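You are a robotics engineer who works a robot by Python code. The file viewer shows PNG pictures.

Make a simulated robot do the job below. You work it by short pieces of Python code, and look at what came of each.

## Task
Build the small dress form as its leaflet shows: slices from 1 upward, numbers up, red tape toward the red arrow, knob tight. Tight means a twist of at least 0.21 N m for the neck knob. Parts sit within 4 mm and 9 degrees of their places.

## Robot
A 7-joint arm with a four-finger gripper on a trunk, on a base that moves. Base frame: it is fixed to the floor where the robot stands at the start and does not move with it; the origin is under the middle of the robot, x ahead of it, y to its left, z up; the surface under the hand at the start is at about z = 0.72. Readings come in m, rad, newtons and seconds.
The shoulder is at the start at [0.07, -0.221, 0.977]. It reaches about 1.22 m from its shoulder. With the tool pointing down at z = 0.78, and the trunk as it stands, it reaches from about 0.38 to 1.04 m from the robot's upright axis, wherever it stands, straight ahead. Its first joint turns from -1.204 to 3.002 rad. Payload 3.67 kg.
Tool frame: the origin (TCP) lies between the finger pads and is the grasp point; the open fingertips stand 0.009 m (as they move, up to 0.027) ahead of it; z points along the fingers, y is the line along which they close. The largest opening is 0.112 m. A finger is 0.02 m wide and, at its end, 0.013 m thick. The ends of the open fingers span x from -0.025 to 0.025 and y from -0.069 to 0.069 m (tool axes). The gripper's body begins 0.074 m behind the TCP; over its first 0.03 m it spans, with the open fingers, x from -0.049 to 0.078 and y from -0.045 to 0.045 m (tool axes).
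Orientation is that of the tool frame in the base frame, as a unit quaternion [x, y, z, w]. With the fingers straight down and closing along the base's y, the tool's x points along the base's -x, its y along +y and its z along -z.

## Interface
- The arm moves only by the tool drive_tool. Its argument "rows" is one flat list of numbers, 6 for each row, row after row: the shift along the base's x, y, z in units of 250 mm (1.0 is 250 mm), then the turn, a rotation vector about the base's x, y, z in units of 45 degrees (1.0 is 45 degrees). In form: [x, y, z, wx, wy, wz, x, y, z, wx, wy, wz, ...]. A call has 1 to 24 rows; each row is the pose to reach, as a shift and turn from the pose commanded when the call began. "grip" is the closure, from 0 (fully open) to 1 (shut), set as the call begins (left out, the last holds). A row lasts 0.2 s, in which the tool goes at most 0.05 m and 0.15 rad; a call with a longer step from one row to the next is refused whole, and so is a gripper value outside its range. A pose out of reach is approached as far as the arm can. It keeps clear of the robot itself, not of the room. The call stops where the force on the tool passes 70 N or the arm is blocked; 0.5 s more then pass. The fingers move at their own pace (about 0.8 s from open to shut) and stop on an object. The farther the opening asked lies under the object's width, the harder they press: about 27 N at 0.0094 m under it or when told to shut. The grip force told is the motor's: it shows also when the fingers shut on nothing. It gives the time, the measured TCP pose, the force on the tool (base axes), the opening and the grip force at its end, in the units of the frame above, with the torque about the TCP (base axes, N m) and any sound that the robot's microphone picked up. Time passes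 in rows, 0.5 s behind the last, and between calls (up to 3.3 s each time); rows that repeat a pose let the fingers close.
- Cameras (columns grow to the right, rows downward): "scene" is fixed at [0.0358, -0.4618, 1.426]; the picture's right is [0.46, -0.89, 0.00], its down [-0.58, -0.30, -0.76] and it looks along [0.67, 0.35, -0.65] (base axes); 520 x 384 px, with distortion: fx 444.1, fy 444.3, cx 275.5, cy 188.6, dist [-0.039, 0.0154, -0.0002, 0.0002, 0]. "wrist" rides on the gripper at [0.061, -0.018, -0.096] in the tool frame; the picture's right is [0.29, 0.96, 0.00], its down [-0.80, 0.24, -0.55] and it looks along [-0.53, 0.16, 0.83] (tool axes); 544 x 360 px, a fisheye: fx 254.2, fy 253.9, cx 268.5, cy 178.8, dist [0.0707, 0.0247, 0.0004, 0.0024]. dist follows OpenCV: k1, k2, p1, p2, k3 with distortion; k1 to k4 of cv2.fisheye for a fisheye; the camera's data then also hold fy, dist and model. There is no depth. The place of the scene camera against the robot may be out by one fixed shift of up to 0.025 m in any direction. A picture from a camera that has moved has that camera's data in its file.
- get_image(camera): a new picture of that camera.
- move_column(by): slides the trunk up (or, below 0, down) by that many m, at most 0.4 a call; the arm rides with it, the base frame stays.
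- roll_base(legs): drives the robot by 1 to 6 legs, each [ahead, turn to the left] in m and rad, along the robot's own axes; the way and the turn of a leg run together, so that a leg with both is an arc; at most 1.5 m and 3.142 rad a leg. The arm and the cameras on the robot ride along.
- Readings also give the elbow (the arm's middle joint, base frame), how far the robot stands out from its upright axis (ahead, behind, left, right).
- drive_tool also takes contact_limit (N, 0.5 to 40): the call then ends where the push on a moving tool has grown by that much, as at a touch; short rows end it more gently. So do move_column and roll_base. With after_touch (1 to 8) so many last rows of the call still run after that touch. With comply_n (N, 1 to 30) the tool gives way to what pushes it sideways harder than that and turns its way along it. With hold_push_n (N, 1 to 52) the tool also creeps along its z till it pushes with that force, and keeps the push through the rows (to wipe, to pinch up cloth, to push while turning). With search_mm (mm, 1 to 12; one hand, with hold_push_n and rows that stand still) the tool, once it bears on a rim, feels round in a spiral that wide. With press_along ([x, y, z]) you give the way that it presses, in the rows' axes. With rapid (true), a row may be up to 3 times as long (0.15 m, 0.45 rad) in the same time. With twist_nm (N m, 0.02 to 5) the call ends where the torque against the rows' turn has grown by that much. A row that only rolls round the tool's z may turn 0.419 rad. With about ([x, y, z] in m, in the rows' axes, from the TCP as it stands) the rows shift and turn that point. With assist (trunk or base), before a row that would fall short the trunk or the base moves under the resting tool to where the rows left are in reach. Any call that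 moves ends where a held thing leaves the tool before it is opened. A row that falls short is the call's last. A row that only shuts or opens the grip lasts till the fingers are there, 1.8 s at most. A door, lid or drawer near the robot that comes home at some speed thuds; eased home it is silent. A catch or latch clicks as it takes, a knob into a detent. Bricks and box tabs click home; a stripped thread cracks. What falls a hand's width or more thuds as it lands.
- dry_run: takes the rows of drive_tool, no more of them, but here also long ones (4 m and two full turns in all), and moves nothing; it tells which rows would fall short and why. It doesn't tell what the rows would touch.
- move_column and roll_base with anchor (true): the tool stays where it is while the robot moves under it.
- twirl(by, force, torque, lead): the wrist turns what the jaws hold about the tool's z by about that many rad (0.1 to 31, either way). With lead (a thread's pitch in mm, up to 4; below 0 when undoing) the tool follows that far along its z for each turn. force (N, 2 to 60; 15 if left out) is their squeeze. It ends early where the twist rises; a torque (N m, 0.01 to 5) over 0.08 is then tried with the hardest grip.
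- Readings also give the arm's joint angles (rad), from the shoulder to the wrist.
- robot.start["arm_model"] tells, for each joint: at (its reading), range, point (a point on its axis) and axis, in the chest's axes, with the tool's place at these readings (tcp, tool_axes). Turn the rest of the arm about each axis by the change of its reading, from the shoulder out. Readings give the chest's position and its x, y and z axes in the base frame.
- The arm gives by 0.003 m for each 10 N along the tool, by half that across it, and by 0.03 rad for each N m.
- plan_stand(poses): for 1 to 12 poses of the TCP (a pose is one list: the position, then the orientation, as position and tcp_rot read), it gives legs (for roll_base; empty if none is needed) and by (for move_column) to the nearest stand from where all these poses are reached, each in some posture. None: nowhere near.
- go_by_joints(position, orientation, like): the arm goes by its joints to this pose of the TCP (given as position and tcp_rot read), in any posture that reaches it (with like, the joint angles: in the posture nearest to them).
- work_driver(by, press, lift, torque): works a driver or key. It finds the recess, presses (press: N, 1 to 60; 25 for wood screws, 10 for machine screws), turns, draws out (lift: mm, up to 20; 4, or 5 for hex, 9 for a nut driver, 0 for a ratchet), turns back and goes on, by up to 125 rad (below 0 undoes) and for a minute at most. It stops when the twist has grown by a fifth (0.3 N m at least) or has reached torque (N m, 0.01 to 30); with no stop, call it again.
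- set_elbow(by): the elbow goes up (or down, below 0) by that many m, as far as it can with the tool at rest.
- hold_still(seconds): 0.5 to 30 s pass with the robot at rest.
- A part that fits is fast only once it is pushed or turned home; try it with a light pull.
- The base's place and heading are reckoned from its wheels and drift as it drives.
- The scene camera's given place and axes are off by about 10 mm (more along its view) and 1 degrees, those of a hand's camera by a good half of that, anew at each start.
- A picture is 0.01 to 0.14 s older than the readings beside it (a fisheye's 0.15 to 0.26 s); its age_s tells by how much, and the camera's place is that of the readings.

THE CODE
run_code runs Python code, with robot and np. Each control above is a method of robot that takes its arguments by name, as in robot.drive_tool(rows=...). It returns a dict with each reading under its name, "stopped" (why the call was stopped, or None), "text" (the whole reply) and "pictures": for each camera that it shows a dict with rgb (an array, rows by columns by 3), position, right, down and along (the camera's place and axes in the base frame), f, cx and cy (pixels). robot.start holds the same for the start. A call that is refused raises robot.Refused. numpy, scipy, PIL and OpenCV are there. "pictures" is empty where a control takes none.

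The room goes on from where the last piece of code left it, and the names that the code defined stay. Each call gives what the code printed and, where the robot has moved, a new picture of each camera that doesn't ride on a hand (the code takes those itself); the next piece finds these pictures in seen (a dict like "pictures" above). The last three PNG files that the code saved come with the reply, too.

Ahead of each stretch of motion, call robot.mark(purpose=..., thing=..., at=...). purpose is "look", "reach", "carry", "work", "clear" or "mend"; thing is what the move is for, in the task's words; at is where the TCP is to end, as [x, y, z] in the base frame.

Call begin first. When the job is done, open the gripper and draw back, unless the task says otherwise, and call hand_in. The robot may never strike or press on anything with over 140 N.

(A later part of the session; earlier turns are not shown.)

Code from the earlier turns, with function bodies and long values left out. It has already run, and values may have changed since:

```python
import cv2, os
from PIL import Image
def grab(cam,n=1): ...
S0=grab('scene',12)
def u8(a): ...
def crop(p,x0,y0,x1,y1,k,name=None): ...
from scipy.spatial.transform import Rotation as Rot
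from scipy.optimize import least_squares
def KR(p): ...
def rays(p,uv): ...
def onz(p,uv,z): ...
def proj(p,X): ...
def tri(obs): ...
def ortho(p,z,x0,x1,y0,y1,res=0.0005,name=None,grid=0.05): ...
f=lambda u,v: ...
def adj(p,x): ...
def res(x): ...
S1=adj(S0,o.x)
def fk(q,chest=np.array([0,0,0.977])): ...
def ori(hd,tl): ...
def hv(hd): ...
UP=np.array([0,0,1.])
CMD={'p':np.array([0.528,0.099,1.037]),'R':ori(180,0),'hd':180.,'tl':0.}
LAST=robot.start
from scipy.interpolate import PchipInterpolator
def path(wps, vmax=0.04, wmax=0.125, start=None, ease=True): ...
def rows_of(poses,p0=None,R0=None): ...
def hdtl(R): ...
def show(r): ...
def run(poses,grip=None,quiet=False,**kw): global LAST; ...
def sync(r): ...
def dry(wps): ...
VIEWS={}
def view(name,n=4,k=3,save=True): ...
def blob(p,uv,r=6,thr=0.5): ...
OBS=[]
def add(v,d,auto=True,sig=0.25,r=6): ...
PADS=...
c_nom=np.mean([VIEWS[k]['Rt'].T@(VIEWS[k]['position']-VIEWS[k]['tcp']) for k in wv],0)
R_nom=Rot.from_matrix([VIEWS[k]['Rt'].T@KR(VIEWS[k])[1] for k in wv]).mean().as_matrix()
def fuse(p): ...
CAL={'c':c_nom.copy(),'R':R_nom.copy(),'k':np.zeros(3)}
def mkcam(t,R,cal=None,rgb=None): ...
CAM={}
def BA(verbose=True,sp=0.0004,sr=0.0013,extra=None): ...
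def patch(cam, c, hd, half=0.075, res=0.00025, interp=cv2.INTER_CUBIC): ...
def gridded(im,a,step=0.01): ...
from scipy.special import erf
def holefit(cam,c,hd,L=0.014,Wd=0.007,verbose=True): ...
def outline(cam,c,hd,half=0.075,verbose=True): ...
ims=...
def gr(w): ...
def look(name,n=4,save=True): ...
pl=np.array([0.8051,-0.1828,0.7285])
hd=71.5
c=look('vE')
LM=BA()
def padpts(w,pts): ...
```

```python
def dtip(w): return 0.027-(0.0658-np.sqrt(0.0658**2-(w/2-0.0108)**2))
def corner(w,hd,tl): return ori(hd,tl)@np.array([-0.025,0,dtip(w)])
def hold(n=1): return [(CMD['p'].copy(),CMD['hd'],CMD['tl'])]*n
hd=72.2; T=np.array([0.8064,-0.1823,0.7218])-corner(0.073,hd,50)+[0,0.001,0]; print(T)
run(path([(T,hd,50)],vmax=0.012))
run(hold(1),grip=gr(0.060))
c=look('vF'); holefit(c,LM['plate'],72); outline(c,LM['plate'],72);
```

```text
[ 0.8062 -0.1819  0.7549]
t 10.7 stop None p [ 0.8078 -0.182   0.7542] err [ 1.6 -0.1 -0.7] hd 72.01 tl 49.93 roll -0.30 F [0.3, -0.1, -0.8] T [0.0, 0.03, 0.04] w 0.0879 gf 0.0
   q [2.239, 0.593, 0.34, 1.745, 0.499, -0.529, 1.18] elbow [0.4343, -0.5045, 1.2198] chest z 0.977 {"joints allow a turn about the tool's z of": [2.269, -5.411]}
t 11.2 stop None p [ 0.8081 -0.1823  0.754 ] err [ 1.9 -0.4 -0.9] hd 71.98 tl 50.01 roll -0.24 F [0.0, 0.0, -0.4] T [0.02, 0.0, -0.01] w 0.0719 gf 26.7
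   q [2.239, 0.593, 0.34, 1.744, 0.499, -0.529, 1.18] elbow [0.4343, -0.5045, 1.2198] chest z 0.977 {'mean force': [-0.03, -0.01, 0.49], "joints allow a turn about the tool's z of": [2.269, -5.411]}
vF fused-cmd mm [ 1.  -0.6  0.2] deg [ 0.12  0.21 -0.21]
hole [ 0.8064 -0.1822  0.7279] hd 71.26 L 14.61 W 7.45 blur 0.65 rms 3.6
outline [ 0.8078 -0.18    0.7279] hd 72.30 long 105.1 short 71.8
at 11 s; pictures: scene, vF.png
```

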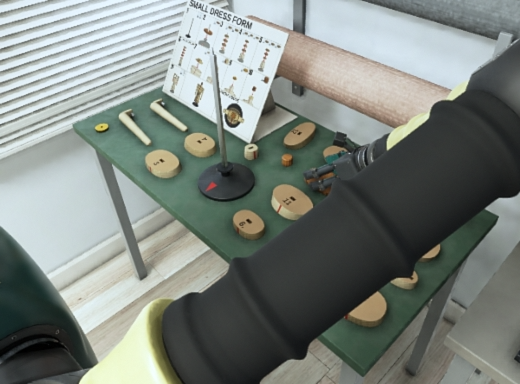

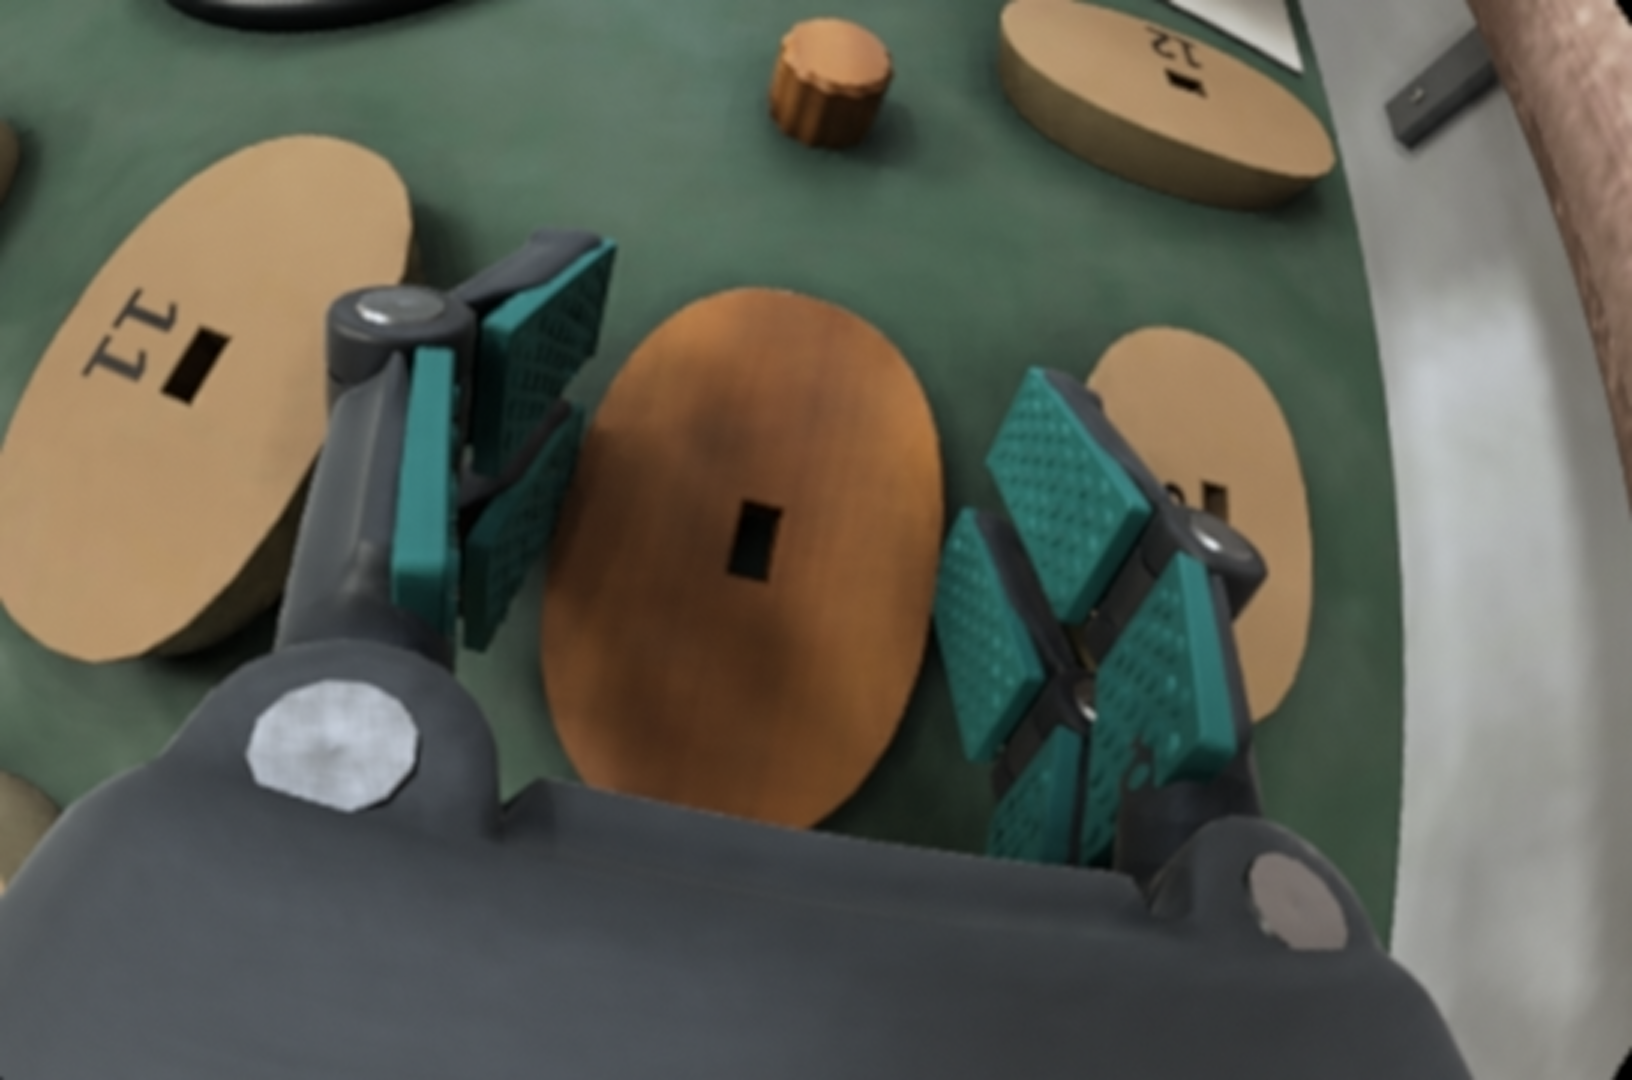

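```python
HELD={}
def sethold(cam,C,hd,th):
    R=cam['Rtool']; HELD.update(H=R.T@(C-cam['t']),ax=R.T@hv(hd),n=R.T@UP,th=th); print('held',HELD)
def heldnow(cam,update=True):
    R=cam['Rtool']; C=cam['t']+R@HELD['H']; a=R@HELD['ax']; hd=np.degrees(np.arctan2(a[1],a[0])); hd+=360*round((CMD['hd']-hd)/360)
    C2,hd2=holefit(cam,C,hd); print('  slip mm',np.round((C2-C)*1e3,2),'deg %.2f'%(hd2-hd))
    if update: HELD['H']=R.T@(C2-cam['t'])
    return C2,hd2
def tcp_for(C,hd,tl): return np.array(C)-ori(hd,tl)@HELD['H']
sethold(c,np.array([0.8064,-0.1822,0.7279]),72.0,0.008)
POLE=dict(p=np.array([0.7023,0.033,1.0634]),hd=71.7)
robot.mark(purpose='carry',thing='wooden base plate',at=[0.702,0.033,0.804])
hd=71.7
Tn=tcp_for(POLE['p']+[0,0,0.008+0.008]-0.085*hv(hd),hd,50)
run(path([(CMD['p']+[-0.004,0.003,0.05],hd,50),(np.array([0.71,-0.085,1.03]),hd,50),(Tn,hd,50)]))
c=look('vG'); heldnow(c)
ims=[gridded(*patch(c,np.r_[POLE['p'][:2],z],hd,0.015,0.00005)[:2],0.005) for z in (1.050,1.0634)]
Image.fromarray(np.hstack(ims)).save('a.png')
```

```text
held {'H': array([-0.0209, -0.0008,  0.0175]), 'ax': array([ 0.6422, -0.0002,  0.7665]), 'n': array([ 0.7665, -0.0042, -0.6422]), 'th': 0.008}
t 14.0 stop None p [ 0.6765 -0.0475  1.1085] err [0.2 0.4 1.9] hd 71.69 tl 49.90 roll 0.01 F [-0.3, 0.2, -0.4] T [-0.01, -0.01, -0.02] w 0.0719 gf 27.0
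   q [2.899, 0.347, 0.304, 1.965, 0.593, -0.679, 1.632] elbow [0.2224, -0.3882, 1.447] chest z 0.9772 {"joints allow a turn about the tool's z of": [1.745, -5.934]}
vG fused-cmd mm [0.3 0.4 1.5] deg [-0.09 -0.03 -0.07]
hole [ 0.6759 -0.0471  1.0809] hd 70.79 L 14.85 W 7.75 blur 0.58 rms 4.7
  slip mm [-0.03  0.24  0.  ] deg -0.85
at 14 s; pictures: scene, vG.png, a.png
```

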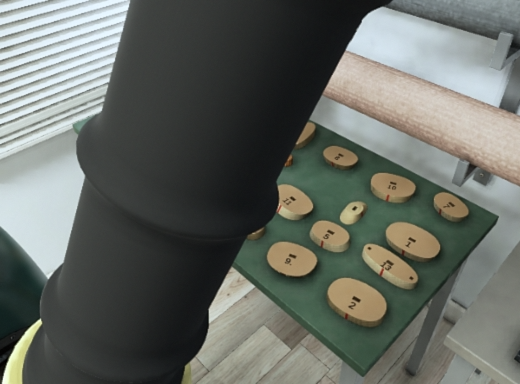

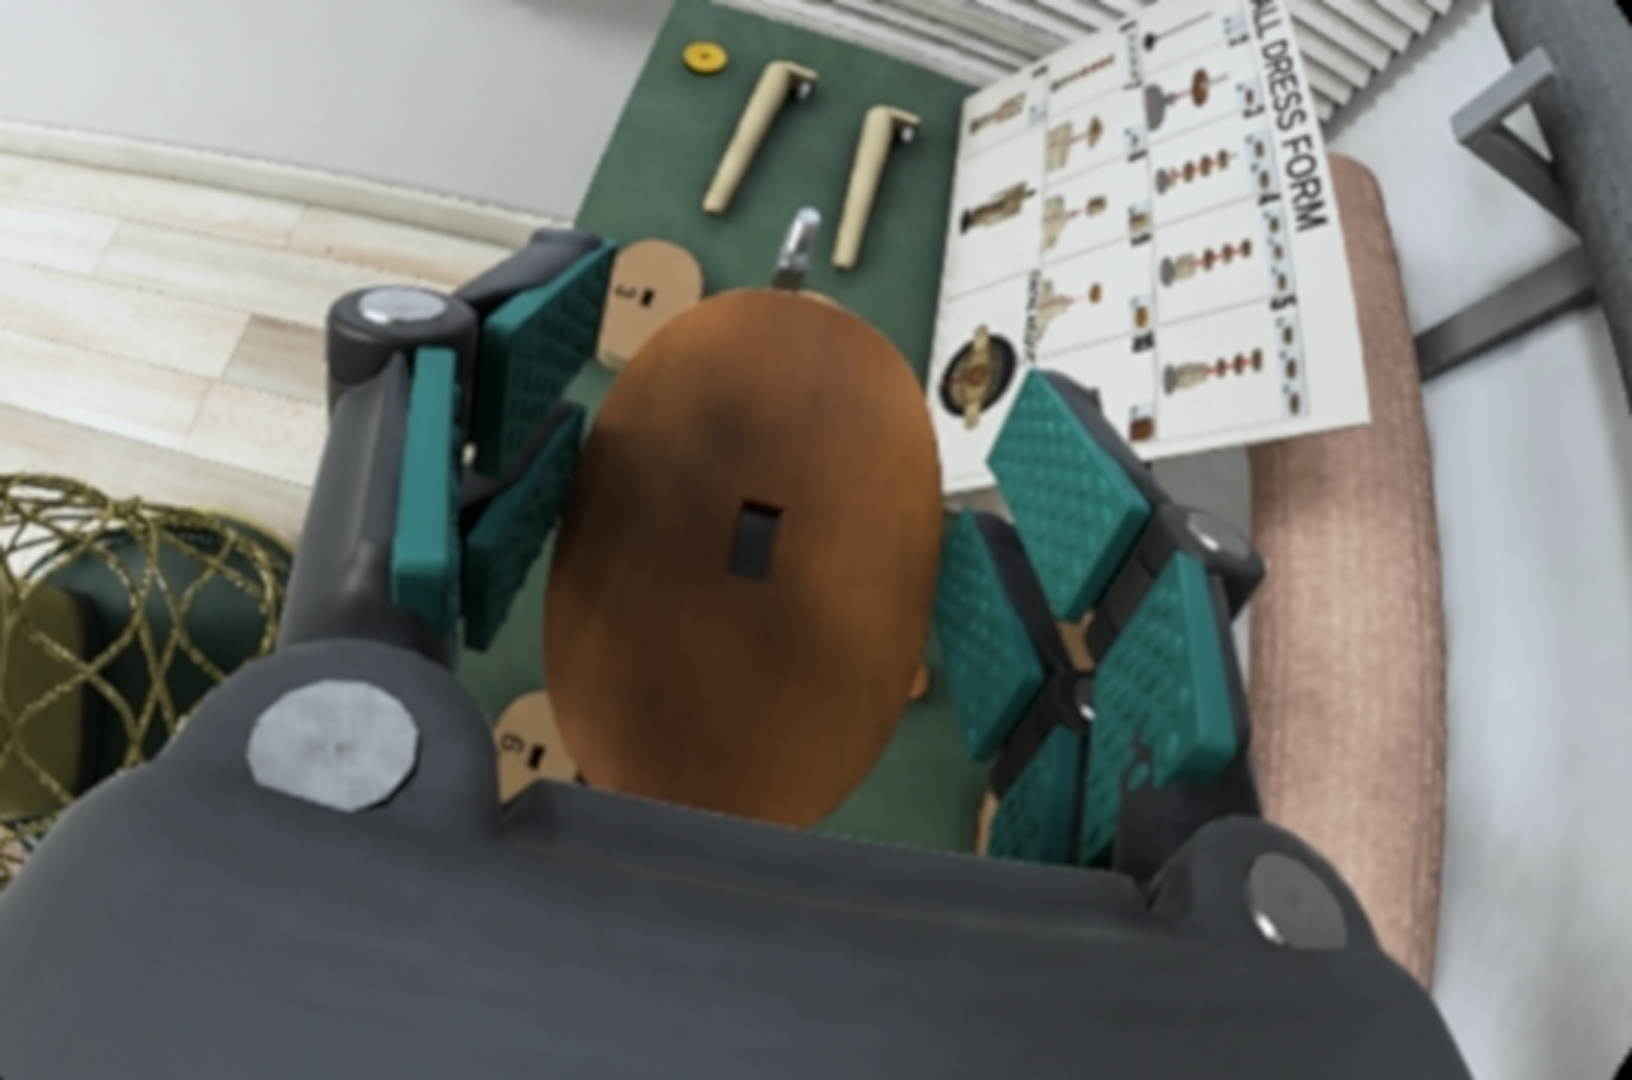

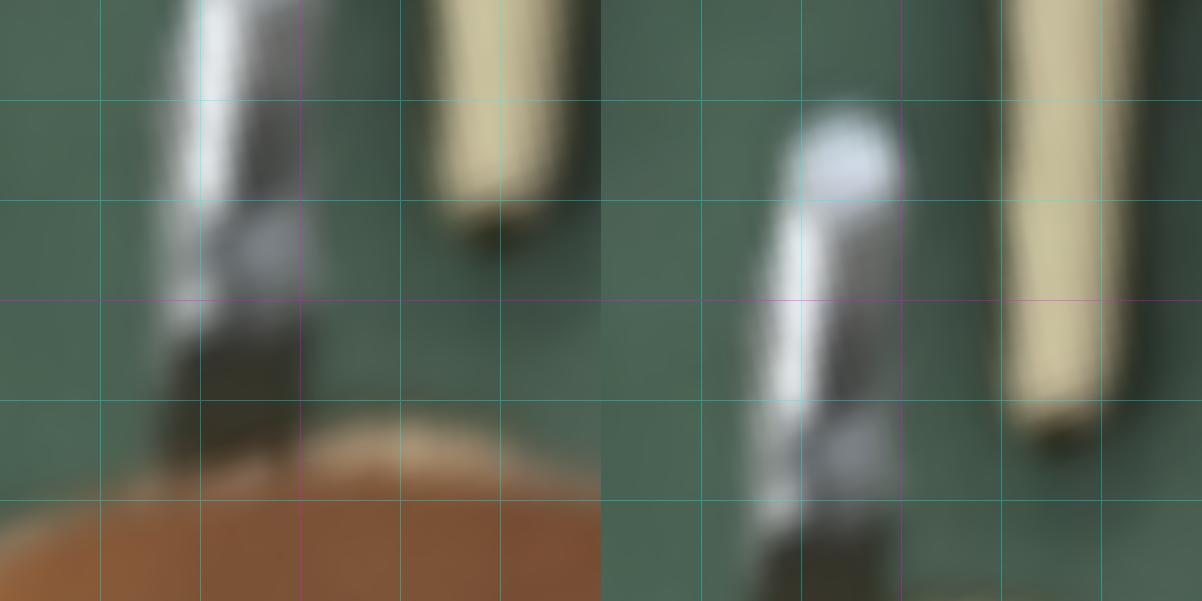

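```python
old=VIEWS['vG']
for i in range(3):
    r=robot.get_image(camera='wrist'); p=r['pictures']['wrist']; print(r['taken'],p['age_s'],p['position'],old['position'])
    g0=old['rgb'][0:100,200:460,1].astype(np.float32); g1=p['rgb'][0:100,200:460,1].astype(np.float32)
    print(cv2.phaseCorrelate(g0,g1))
p=grab('wrist',4)
Image.fromarray(u8(np.hstack([crop(old,230,40,310,110,10),crop(p,230,40,310,110,10)]))).save('a.png')
```

```text
0.183 [ 0.6477 -0.0749  1.2172] [ 0.6477 -0.0749  1.2172]
((0.013148356473436706, -0.001783544601700271), 0.9916288654186107)
 0.183 [ 0.6477 -0.0749  1.2172] [ 0.6477 -0.0749  1.2172]
((-0.004687220959112892, 0.013451266947313911), 0.992359692396941)
 0.183 [ 0.6477 -0.0749  1.2172] [ 0.6477 -0.0749  1.2172]
((0.0027700366375427166, -0.006486321121677463), 0.9932073592433223)
at 14 s; pictures: a.png
```

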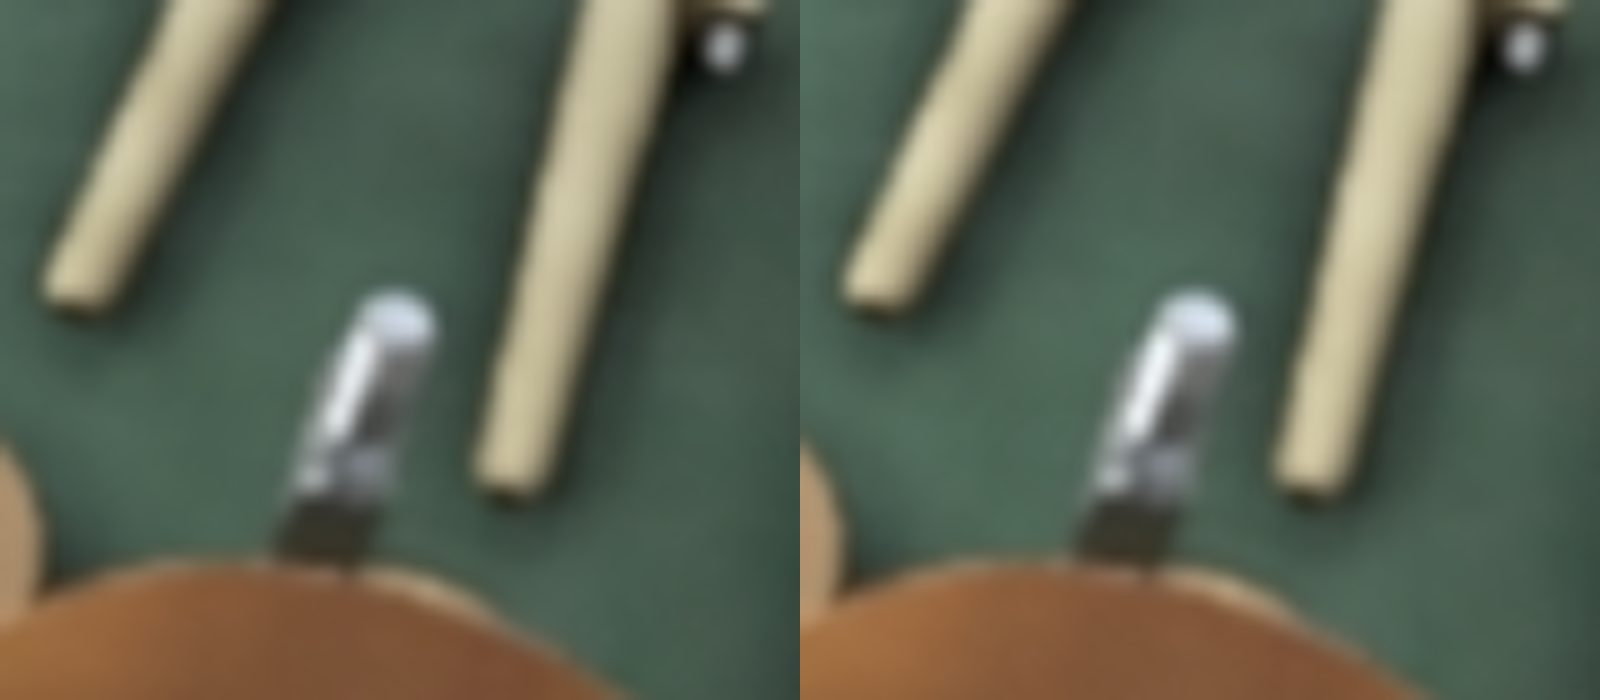

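```python
LAST=robot.hold_still(seconds=0.5); show(LAST)
c=look('vH'); heldnow(c)
ims=[gridded(*patch(c,np.r_[POLE['p'][:2],z],hd,0.015,0.00005)[:2],0.005) for z in (1.050,1.0634)]
Image.fromarray(np.hstack(ims)).save('a.png')
```

```text
t 14.5 stop None p [ 0.6767 -0.0476  1.1072] err [0.4 0.3 0.6] hd 71.68 tl 50.11 roll -0.03 F [-0.4, -0.1, 0.1] T [0.0, 0.02, -0.02] w 0.0719 gf 27.2
   q [2.897, 0.349, 0.305, 1.965, 0.593, -0.679, 1.63] elbow [0.2222, -0.3892, 1.4449] chest z 0.9772 {'mean force': [-0.02, 0.43, -0.57]}
vH fused-cmd mm [ 0.6 -0.   0.7] deg [ 0.03 -0.04 -0.05]
hole [ 0.6762 -0.0475  1.0801] hd 70.77 L 14.85 W 7.72 blur 0.59 rms 5.0
  slip mm [-0.05 -0.    0.  ] deg -0.90
at 14 s; pictures: scene, vH.png, a.png
```

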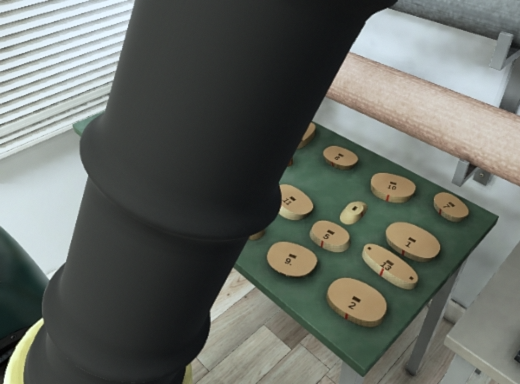

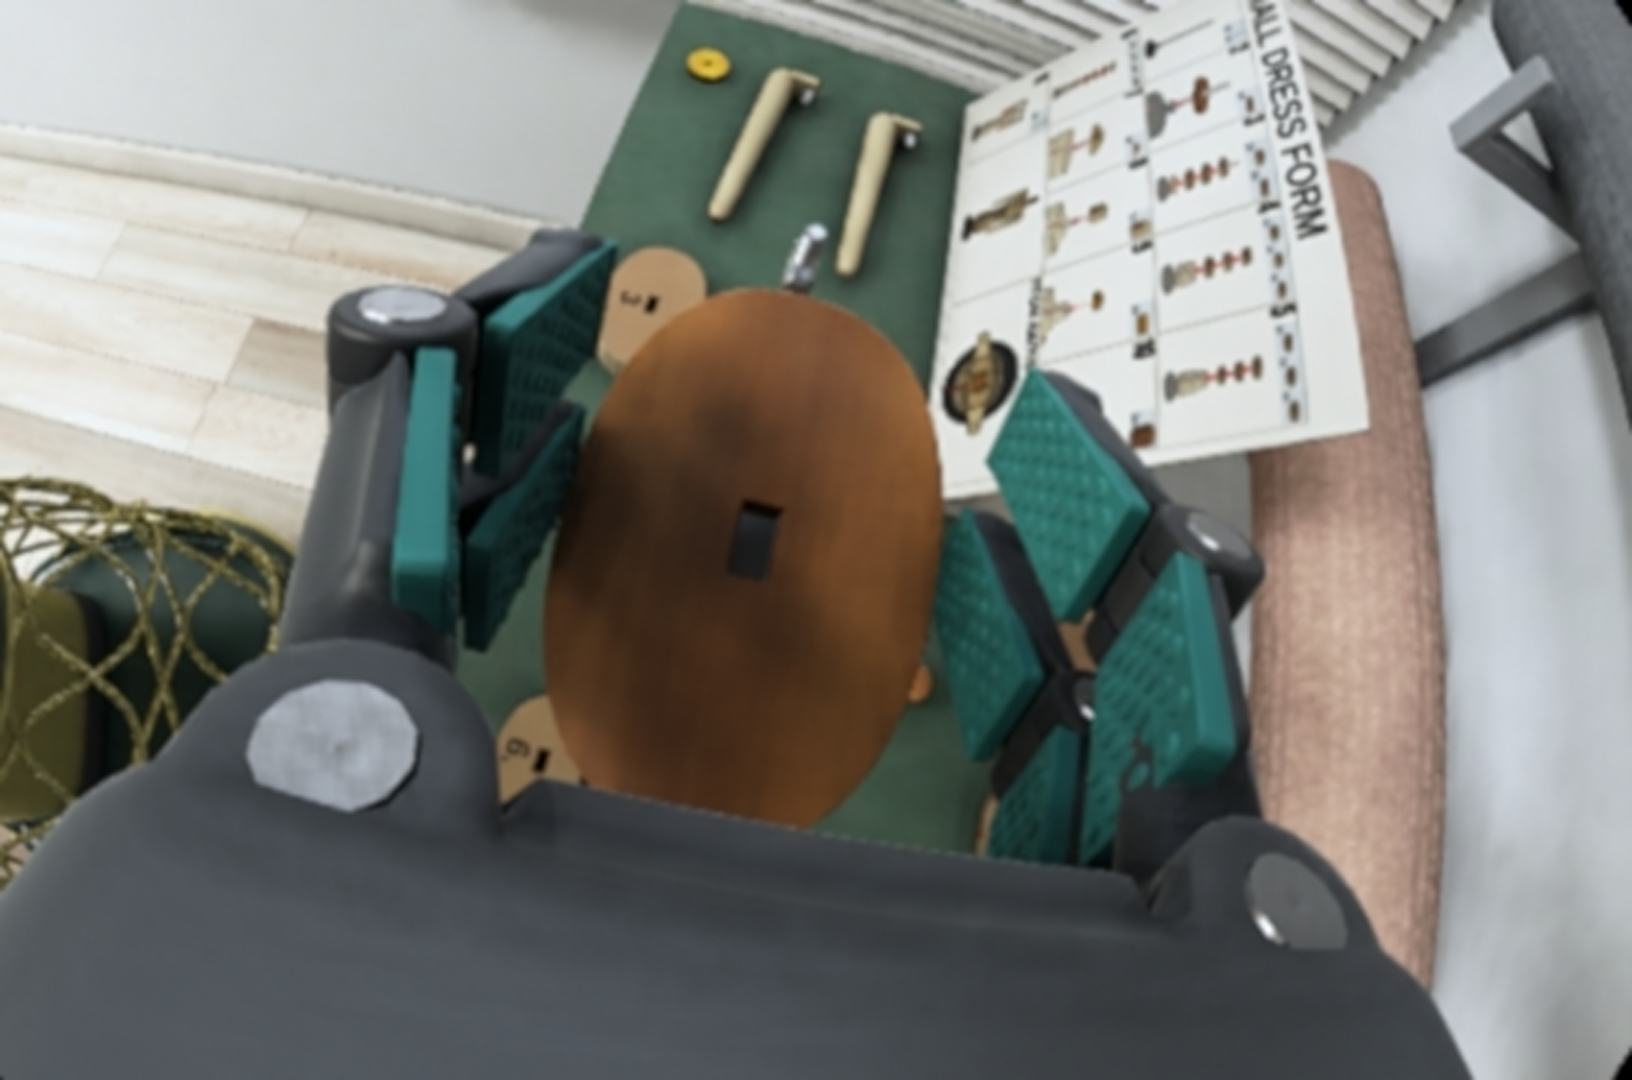

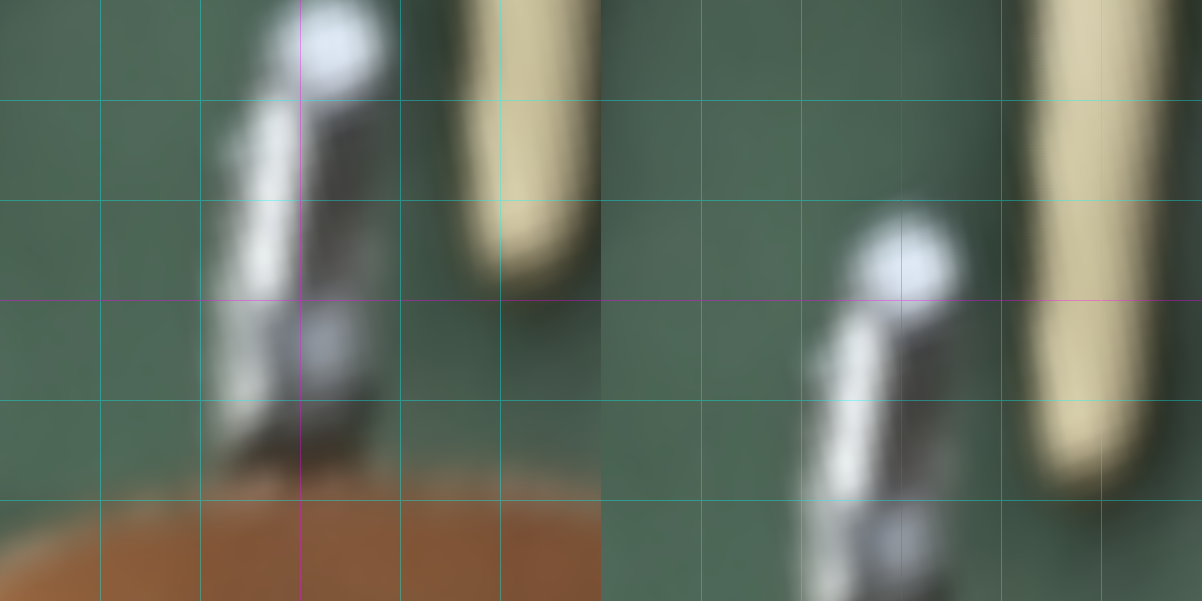

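```python
import inspect
SP={'vA':(0.003,0.008),'vB':(0.003,0.008),'vC':(0.003,0.006),'vD':(0.003,0.006),'vE':(0.002,0.004)}
def BA(verbose=True,extra=None):
    vs=sorted({o[0] for o in OBS if o[0]!='S'}); cnt={}
    for o in OBS: cnt[o[1]]=cnt.get(o[1],0)+1
    L=[n for n in cnt if cnt[n]>1]; pr={v:fuse(VIEWS[v]) for v in vs}
    cams0={v:mkcam(*pr[v]) for v in vs}; cams0['S']=CAM.get('S',S1)
    X0=[LM[n] if n in LM else tri([(cams0[o[0]],o[2]) for o in OBS if o[1]==n])[0] for n in L]
    by={v:[o for o in OBS if o[0]==v and o[1] in L] for v in vs+['S']}
    idx={v:np.array([L.index(o[1]) for o in by[v]],int) for v in by}; uv={v:np.array([o[2] for o in by[v]]) for v in by}; sg={v:np.array([o[3] for o in by[v]])[:,None] for v in by}
    nv=len(vs); PS=np.array([[SP.get(v,(0.0004,0.0012))[0]]*3+[SP.get(v,(0.0004,0.0012))[1]]*3 for v in vs])
    def unpack(x):
        cal=dict(c=c_nom+x[:3],R=Rot.from_rotvec(x[3:6]).as_matrix()@R_nom,k=x[6:9]*np.array([1,100,100]))
        cams={'S':adj(S0,x[9:15])}
        for i,v in enumerate(vs):
            d=x[19+6*i:25+6*i]; cams[v]=mkcam(pr[v][0]+d[:3],Rot.from_rotvec(d[3:]).as_matrix()@pr[v][1],cal,VIEWS[v]['rgb'])
        return cal,cams,x[19+6*nv:].reshape(-1,3)
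    def padres(x,cal):
        c=mkcam(np.zeros(3),np.eye(3),cal)
        P=[[np.sign(a)*(abs(a)+(x[15] if abs(a)>0.01 else x[16])),s*(0.056+x[17]),0.009+x[18]] for (a,s),_ in PADS]
        return proj(c,P)-np.array([f(*b) for _,b in PADS])
    sl=[i for i,n in enumerate(L) if n.rstrip('LR').isdigit()]
    def res(x):
        cal,cams,X=unpack(x); r=[]
        for v in by:
            if len(by[v]): r.append(((proj(cams[v],X[idx[v]])-uv[v])/sg[v]).ravel())
        r=np.concatenate(r); r=np.sign(r)*np.sqrt(2*4*(np.sqrt(1+r*r/4)-1))
        return np.r_[r,padres(x,cal).ravel()/1.0,x[:3]/0.004,x[3:6]/0.01,x[6]/0.003,x[7:9]*100/0.7,x[9:12]/0.02,x[12:15]/0.02,x[15:19]/np.array([0.0007,0.0007,0.0005,0.0008]),(x[19:19+6*nv].reshape(-1,6)/PS).ravel(),(X[sl,2]-X[sl,2].mean())/0.0003,(extra(dict(zip(L,X))) if extra else [])]
    x0=np.r_[np.zeros(19+6*nv),np.ravel(X0)]; x0[:3]=CAL['c']-c_nom; x0[9:15]=[-0.0137,0.0053,0,0.0054,0.0131,-0.0105]
    o=least_squares(res,x0,x_scale=0.001,max_nfev=15); cal,cams,X=unpack(o.x); sd=np.sqrt(np.diag(np.linalg.inv(o.jac.T@o.jac)))
    CAL.update(cal); CAM.update(cams)
    print('cost',o.cost*2,len(o.fun)-len(o.x)); print('cam',o.x[:9],'sd',sd[:9]); print('scene',o.x[9:15],'pad',o.x[15:19])
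    if verbose:
        for i,v in enumerate(vs): print(v,np.round(o.x[19+6*i:25+6*i]*1e3,2),'rms',np.round(np.sqrt(np.mean((proj(cams[v],X[idx[v]])-uv[v])**2)),2))
        for i,n in enumerate(L): print(n,X[i],np.round(sd[19+6*nv+3*i:22+6*nv+3*i]*1e3,1),cnt[n])
    return dict(zip(L,X))
add('vF',{'plate':(755,541),'12':(1186,83),'11':(196,366)},r=20,sig=0.4); add('vF',{'lfoot':(1302,72)},False,0.6)
add('vH',{'3':(652,303),'wash':(708,63),'6':(541,760)},r=5); add('vH',{'lBL':(969,104),'lTR':(1369,429)},False,0.6)
OBS.append(('vH','stud',proj(CAM['vH'],POLE['p']+0.0002*hv(hd-90)+0.0015*hv(hd))[0],0.3))
LM=BA()
```

```text
cost 38.45890229556797 126
cam [-0.0033  0.0047 -0.0008  0.0011 -0.0026 -0.0061  0.001  -0.0016 -0.0028] sd [0.0006 0.0003 0.0011 0.0024 0.0025 0.0021 0.0022 0.0061 0.0061]
scene [-0.0114  0.006  -0.0008  0.0034  0.0134 -0.0087] pad [-0.0004  0.0003  0.0002 -0.0006]
vA [ 1.04  0.96 -0.18 -5.54  3.23  5.68] rms 0.23
vB [ 0.61  0.61 -0.25 -4.89  1.39  6.08] rms 0.21
vC [ 1.34  1.32  0.97  5.37 -2.09  1.18] rms 0.21
vD [ 0.62 -0.49 -1.45  0.13  0.03  0.01] rms 0.14
vE [-0.08 -0.47 -0.21 -0.38  0.6  -1.93] rms 0.06
vF [-0.06 -0.1   0.07  0.07 -0.04  0.36] rms 0.12
vH [-0.03 -0.04 -0.16  0.12  0.03 -0.41] rms 0.22
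w0 [ 0.03  0.12  0.11  0.02 -0.2   0.37] rms 0.29
3 [0.684  0.2142 0.7366] [0.9 0.9 1.2] 6
4 [0.7955 0.1746 0.7366] [0.9 0.8 1.2] 4
9 [ 0.5505 -0.2177  0.7367] [0.9 0.9 1.1] 3
5 [ 0.6449 -0.2616  0.7366] [0.9 0.9 1.2] 2
neck [0.8233 0.0314 0.7444] [0.7 0.7 1.3] 5
2 [ 0.5104 -0.3659  0.7366] [1.1 1.2 1.2] 2
13L [ 0.6385 -0.3487  0.7366] [1.1 1.1 1.2] 2
6 [ 0.596  -0.0911  0.7367] [0.7 0.7 1.2] 4
11 [ 0.7033 -0.1451  0.7367] [0.6 0.7 1.1] 5
plate [ 0.8064 -0.1821  0.7273] [0.6 0.7 1.5] 5
8 [ 0.9066 -0.1846  0.7366] [1.  0.8 1.2] 2
12 [ 0.9489 -0.0483  0.7366] [0.9 0.9 1.2] 5
sh [ 0.7403 -0.2815  0.733 ] [0.9 0.9 1.5] 2
wash [0.7426 0.4782 0.7275] [1.6 2.5 2.2] 4
lBR [0.8641 0.06   0.7238] [1.1 1.  1.7] 6
lTR [1.006  0.013  0.9837] [3.3 1.6 2.4] 4
arrow [0.6423 0.0534 0.7285] [0.8 0.8 1.6] 6
lfoot [1.0451 0.0005 0.7217] [2.5 2.  2. ] 5
lBL [0.9948 0.4603 0.722 ] [4.3 4.6 4.6] 4
stud [0.7031 0.0346 1.0623] [0.7 1.1 1.7] 4
at 14 s; pictures: none, as the robot has not moved
```

```python
def path(wps,vmax=0.042,wmax=0.13,start=None,settle=0):
    s0=start or (CMD['p'],CMD['hd'],CMD['tl'])
    A=np.array([np.r_[w[0],w[1],w[2]] for w in [s0]+list(wps)],float)
    vm=np.array([w[3] if len(w)>3 else vmax for w in wps])
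    d=np.diff(A,axis=0); L=np.maximum(np.linalg.norm(d[:,:3],axis=1)/vmax,np.radians(np.hypot(d[:,3],d[:,4]))/wmax)+1e-6
    u=np.r_[0,np.cumsum(L)]; F=PchipInterpolator(u,A,axis=0); uu=np.linspace(0,u[-1],1500); B=F(uu); d=np.diff(B,axis=0)
    seg=np.clip(np.searchsorted(u,(uu[1:]+uu[:-1])/2)-1,0,len(vm)-1)
    s=np.r_[0,np.cumsum(np.maximum(np.linalg.norm(d[:,:3],axis=1)/vm[seg],np.radians(np.hypot(d[:,3],d[:,4]))/wmax)+1e-9)]
    if s[-1]<0.25: w=np.ones(1)
    elif s[-1]<1.0: w=np.array([0.7,0.3])
    else: w=np.r_[0.5,np.ones(max(int(np.ceil(s[-1]-1.3)),0)),0.6,0.2]
    c=np.cumsum(w)/w.sum()*s[-1]
    out=[(b[:3],b[3],b[4]) for b in F(np.interp(c,s,uu))]
    return out+[out[-1]]*settle
c=CAM['vH']; sethold(CAM['vF'],holefit(CAM['vF'],LM['plate'],72)[0],72.0,0.007); heldnow(c)
POLE['p']=LM['stud'].copy(); hd=71.9
T=tcp_for(POLE['p']+[0,0,0.007+0.004],hd,50)
run(path([(T+[0,0,0.004]-0.015*hv(hd),hd,50),(T,hd,50)],vmax=0.03,settle=1))
def through(name):
    c=look(name,save=False); R=c['Rtool']; C=c['t']+R@HELD['H']; print('hole top at',C,'stud',POLE['p'])
    ims=[gridded(*patch(c,P,CMD['hd'],0.0125,0.00004)[:2],0.0025) for P in (C,POLE['p'])]
    Image.fromarray(np.hstack(ims)).save('thr.png'); return c
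c=through('vI')
```

```text
hole [ 0.8066 -0.1818  0.7273] hd 71.32 L 14.59 W 7.44 blur 0.65 rms 3.6
held {'H': array([-0.021 , -0.0007,  0.0184]), 'ax': array([0.6421, 0.0001, 0.7666]), 'n': array([ 0.7666, -0.0041, -0.6421]), 'th': 0.007}
hole [ 0.6764 -0.047   1.0792] hd 70.78 L 14.83 W 7.71 blur 0.58 rms 5.0
  slip mm [-0.03  0.21  0.  ] deg -0.84
t 15.8 stop None p [0.7044 0.0334 1.1016] err [ 0.7 -0.3  0.3] hd 71.68 tl 50.11 roll -0.03 F [0.1, -0.1, 0.1] T [0.0, -0.03, -0.03] w 0.0719 gf 27.0
   q [2.812, 0.248, 0.407, 1.89, 0.66, -0.62, 1.658] elbow [0.2653, -0.3367, 1.4463] chest z 0.9772 {"joints allow a turn about the tool's z of": [1.745, -6.109]}
vI fused-cmd mm [ 0.3 -0.5  0.7] deg [ 0.06 -0.04 -0.25]
hole top at [0.7035 0.0342 1.074 ] stud [0.7031 0.0346 1.0623]
at 16 s; pictures: scene, thr.png
```

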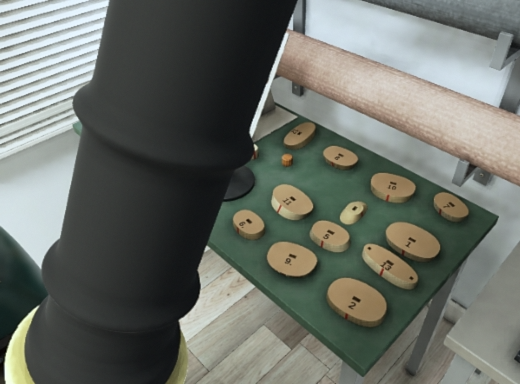

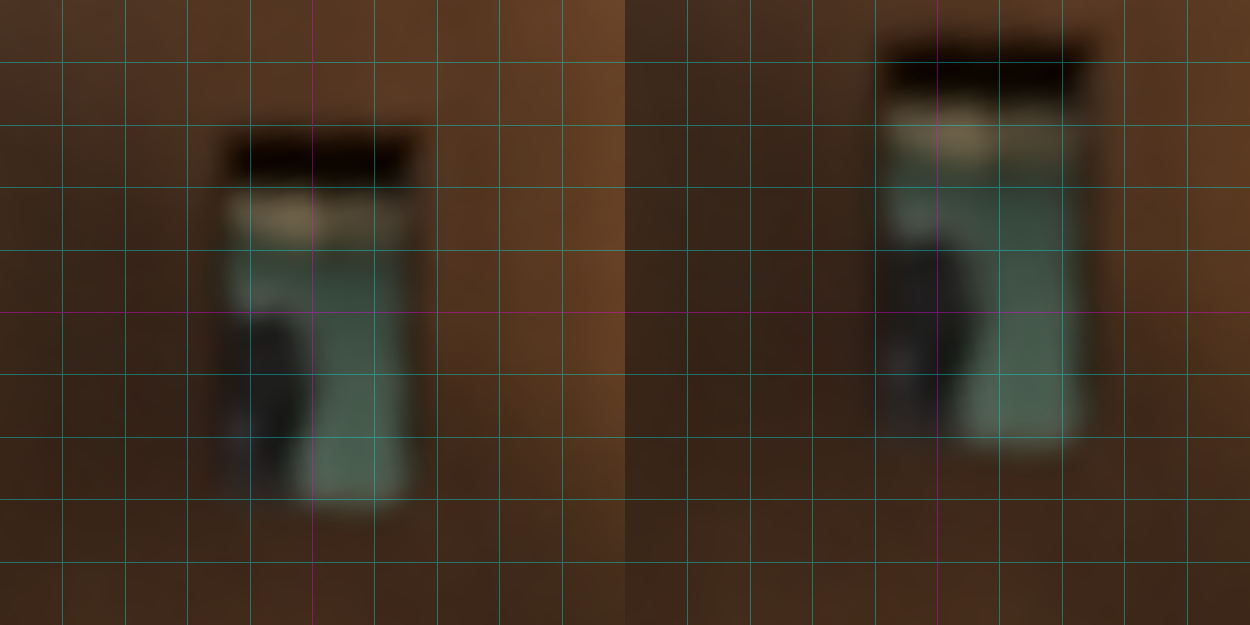

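```python
def rel(right=0,ahead=0,up=0,dh=0): return (CMD['p']+1e-3*(right*hv(CMD['hd']-90)+ahead*hv(CMD['hd'])+up*UP),CMD['hd']+dh,CMD['tl'])
run(path([rel(-1.6,0.4,-2,0.2),rel(-1.6,0.4,-15,0.2)],vmax=0.005,settle=1),contact_limit=2.5)
c=through('vJ')
```

```text
t 17.2 stop None p [0.7033 0.0347 1.0858] err [ 1.   0.1 -0.5] hd 72.06 tl 50.04 roll -0.03 F [0.3, 0.9, -0.1] T [0.0, -0.04, 0.01] w 0.0719 gf 26.9
   q [2.791, 0.258, 0.415, 1.906, 0.661, -0.599, 1.632] elbow [0.2754, -0.3404, 1.4431] chest z 0.9772 {"joints allow a turn about the tool's z of": [1.745, -6.109]}
vJ fused-cmd mm [ 0.9 -0.5 -0.4] deg [ 0.03 -0.03  0.03]
hole top at [0.7027 0.035  1.058 ] stud [0.7031 0.0346 1.0623]
at 17 s; pictures: scene, thr.png
```

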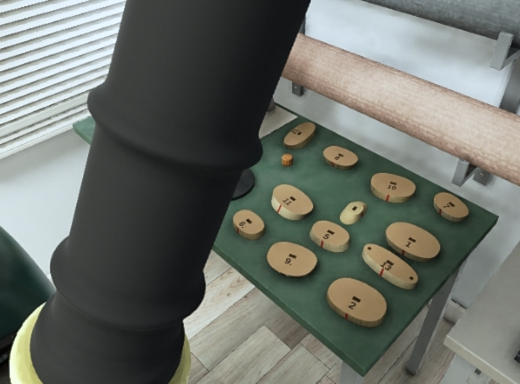

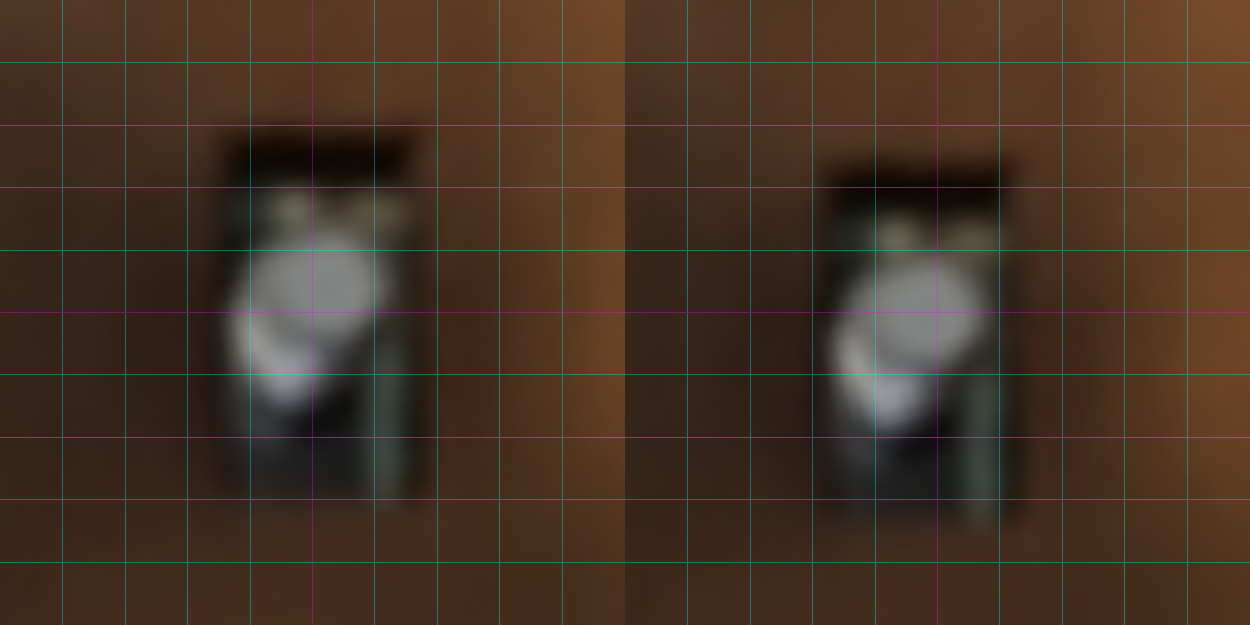

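```python
POLE['p']=POLE['p']-0.00095*hv(72-90); print(POLE)
run(path([rel(-0.5,-0.2,-1),rel(-0.5,-0.2,-22)],vmax=0.005,settle=2),contact_limit=3)
c=through('vK'); crop(c,150,60,400,300,5,'a.png');
```

```text
{'p': array([0.7022, 0.0349, 1.0623]), 'hd': 71.7}
t 19.2 stop None p [0.7019 0.0352 1.0633] err [ 0.2  0.7 -1. ] hd 72.03 tl 50.13 roll 0.03 F [0.2, 0.2, -0.9] T [0.04, 0.03, 0.0] w 0.0719 gf 27.0
   q [2.763, 0.272, 0.424, 1.929, 0.668, -0.56, 1.599] elbow [0.287, -0.348, 1.4348] chest z 0.9772 {'mean force': [-0.26, 0.12, -0.68], "joints allow a turn about the tool's z of": [1.745, -6.109]}
vK fused-cmd mm [ 1.1 -0.2 -0.7] deg [ 0.06 -0.04  0.03]
hole top at [0.7023 0.0354 1.0357] stud [0.7022 0.0349 1.0623]
at 19 s; pictures: scene, thr.png, a.png
```

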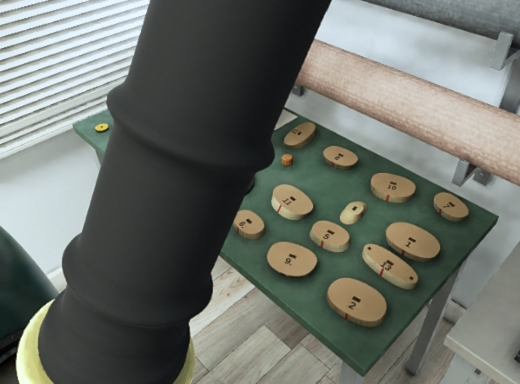

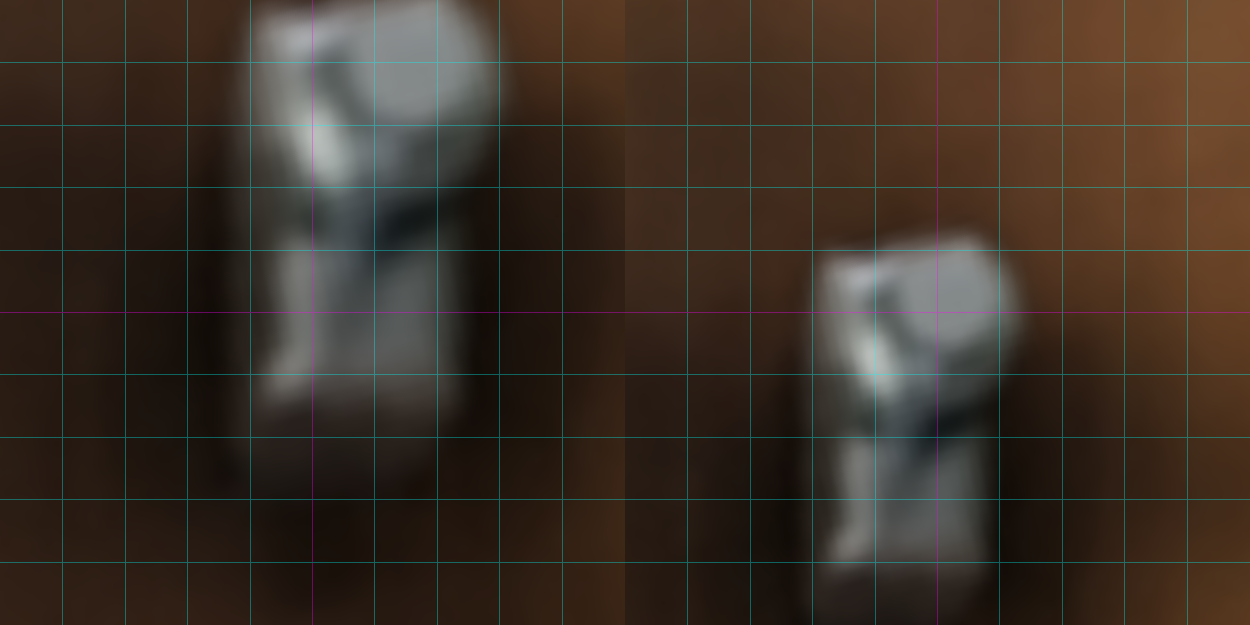

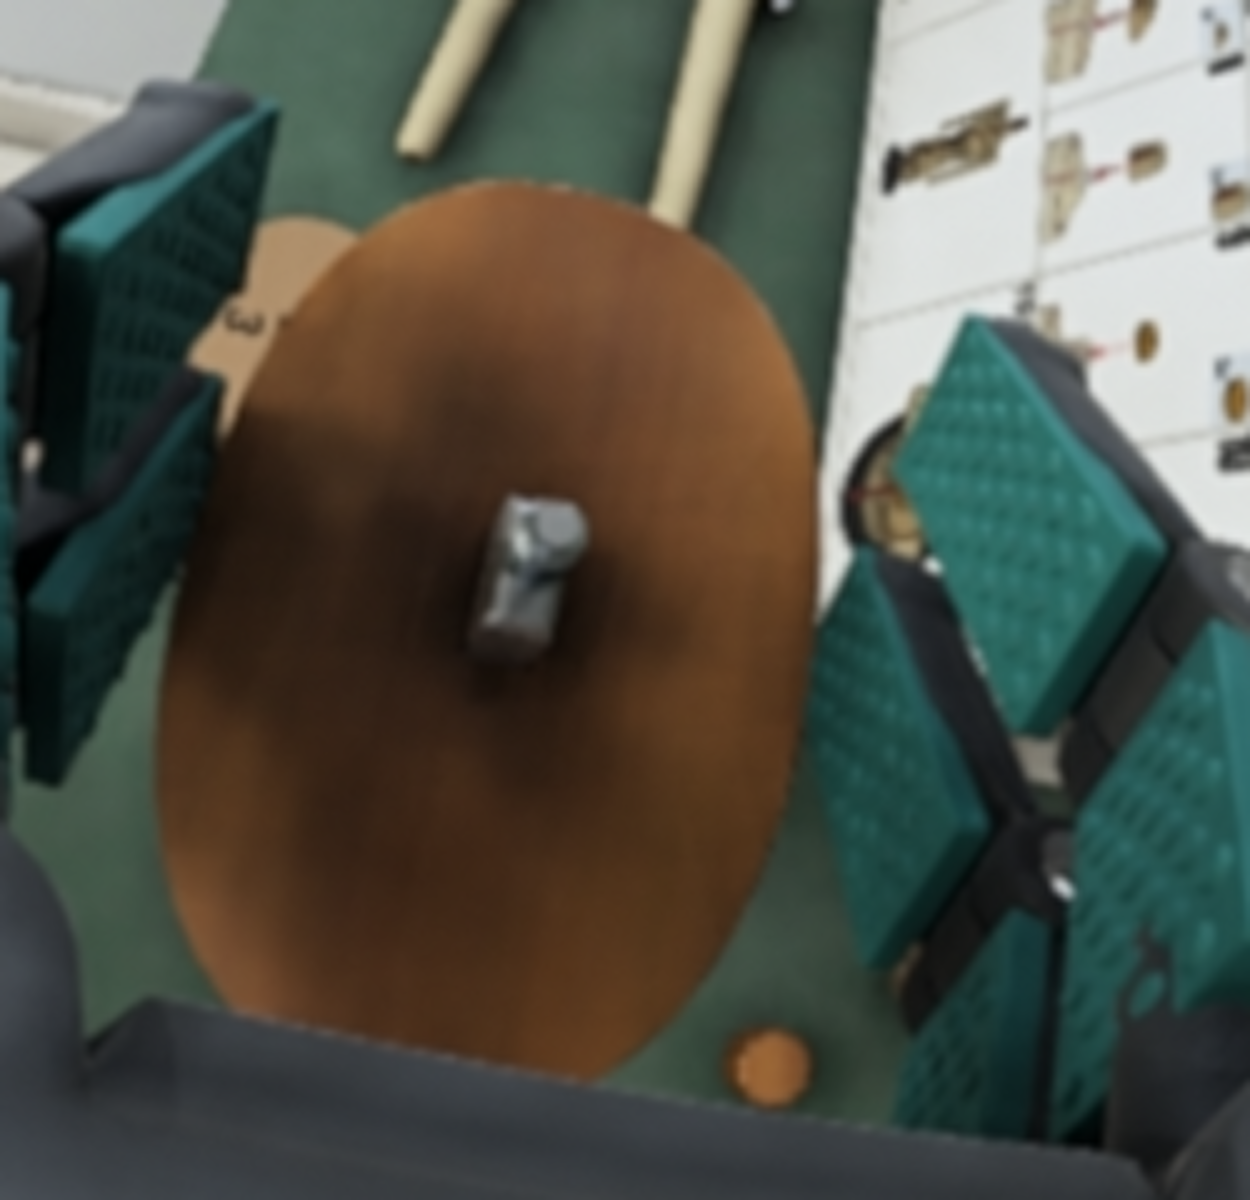

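```python
run(path([rel(0,0,-150)],vmax=0.02,settle=2),contact_limit=4)
c=look('vL')
```

```text
STOPPED time_s: 25.9
position: [0.7029, 0.0334, 0.9181]
tcp_rot: [0.733, 0.533, 0.342, -0.249]
force: [-1.1, 1.6, -0.3]
torque: [0.0, 0.01, -0.05]
width: 0.0719
gripper_force: 27.2
joint angles: [2.519, 0.377, 0.51, 2.021, 0.689, -0.309, 1.379]
elbow: [0.3823, -0.3965, 1.3576]
joints allow a turn about the tool's z of: [2.094, -6.109]
trunk travel left (down, up): [-0.425, 0.415]
robot x, y, heading: [0.0001, 0.0018, -0.002]
stands out: [0.759, 0.28, 0.3, 0.486]
chest position: [-0.0002, -0.0003, 0.9772]
chest axes: [[1.0, 0.0, -0.0002], [0.0, 1.0, 0.0003], [0.0002, -0.0003, 1.0]]
stopped in row 11: the force on the tool changed by as much as was asked; the commanded pose now lies on the row's line, as far along as the tool got
t 25.9 stop stopped in row 11: the force on the tool changed by as much as was asked; the commanded pose now lies on the row's line, as far along as the tool got p [0.7029 0.0334 0.9181] err [0. 0. 0.] hd 72.06 tl 50.04 roll -0.03 F [-1.1, 1.6, -0.3] T [0.0, 0.01, -0.05] w 0.0719 gf 27.2
   q [2.519, 0.377, 0.51, 2.021, 0.689, -0.309, 1.379] elbow [0.3823, -0.3965, 1.3576] chest z 0.9772 {"joints allow a turn about the tool's z of": [2.094, -6.109], 'stopped in row 11': "the force on the tool changed by as much as was asked; the commanded pose now lies on the row's line, as far along as the tool got"}
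vL fused-cmd mm [-0.3  0.3  0.5] deg [0.04 0.   0.05]
at 26 s; pictures: scene, vL.png
```

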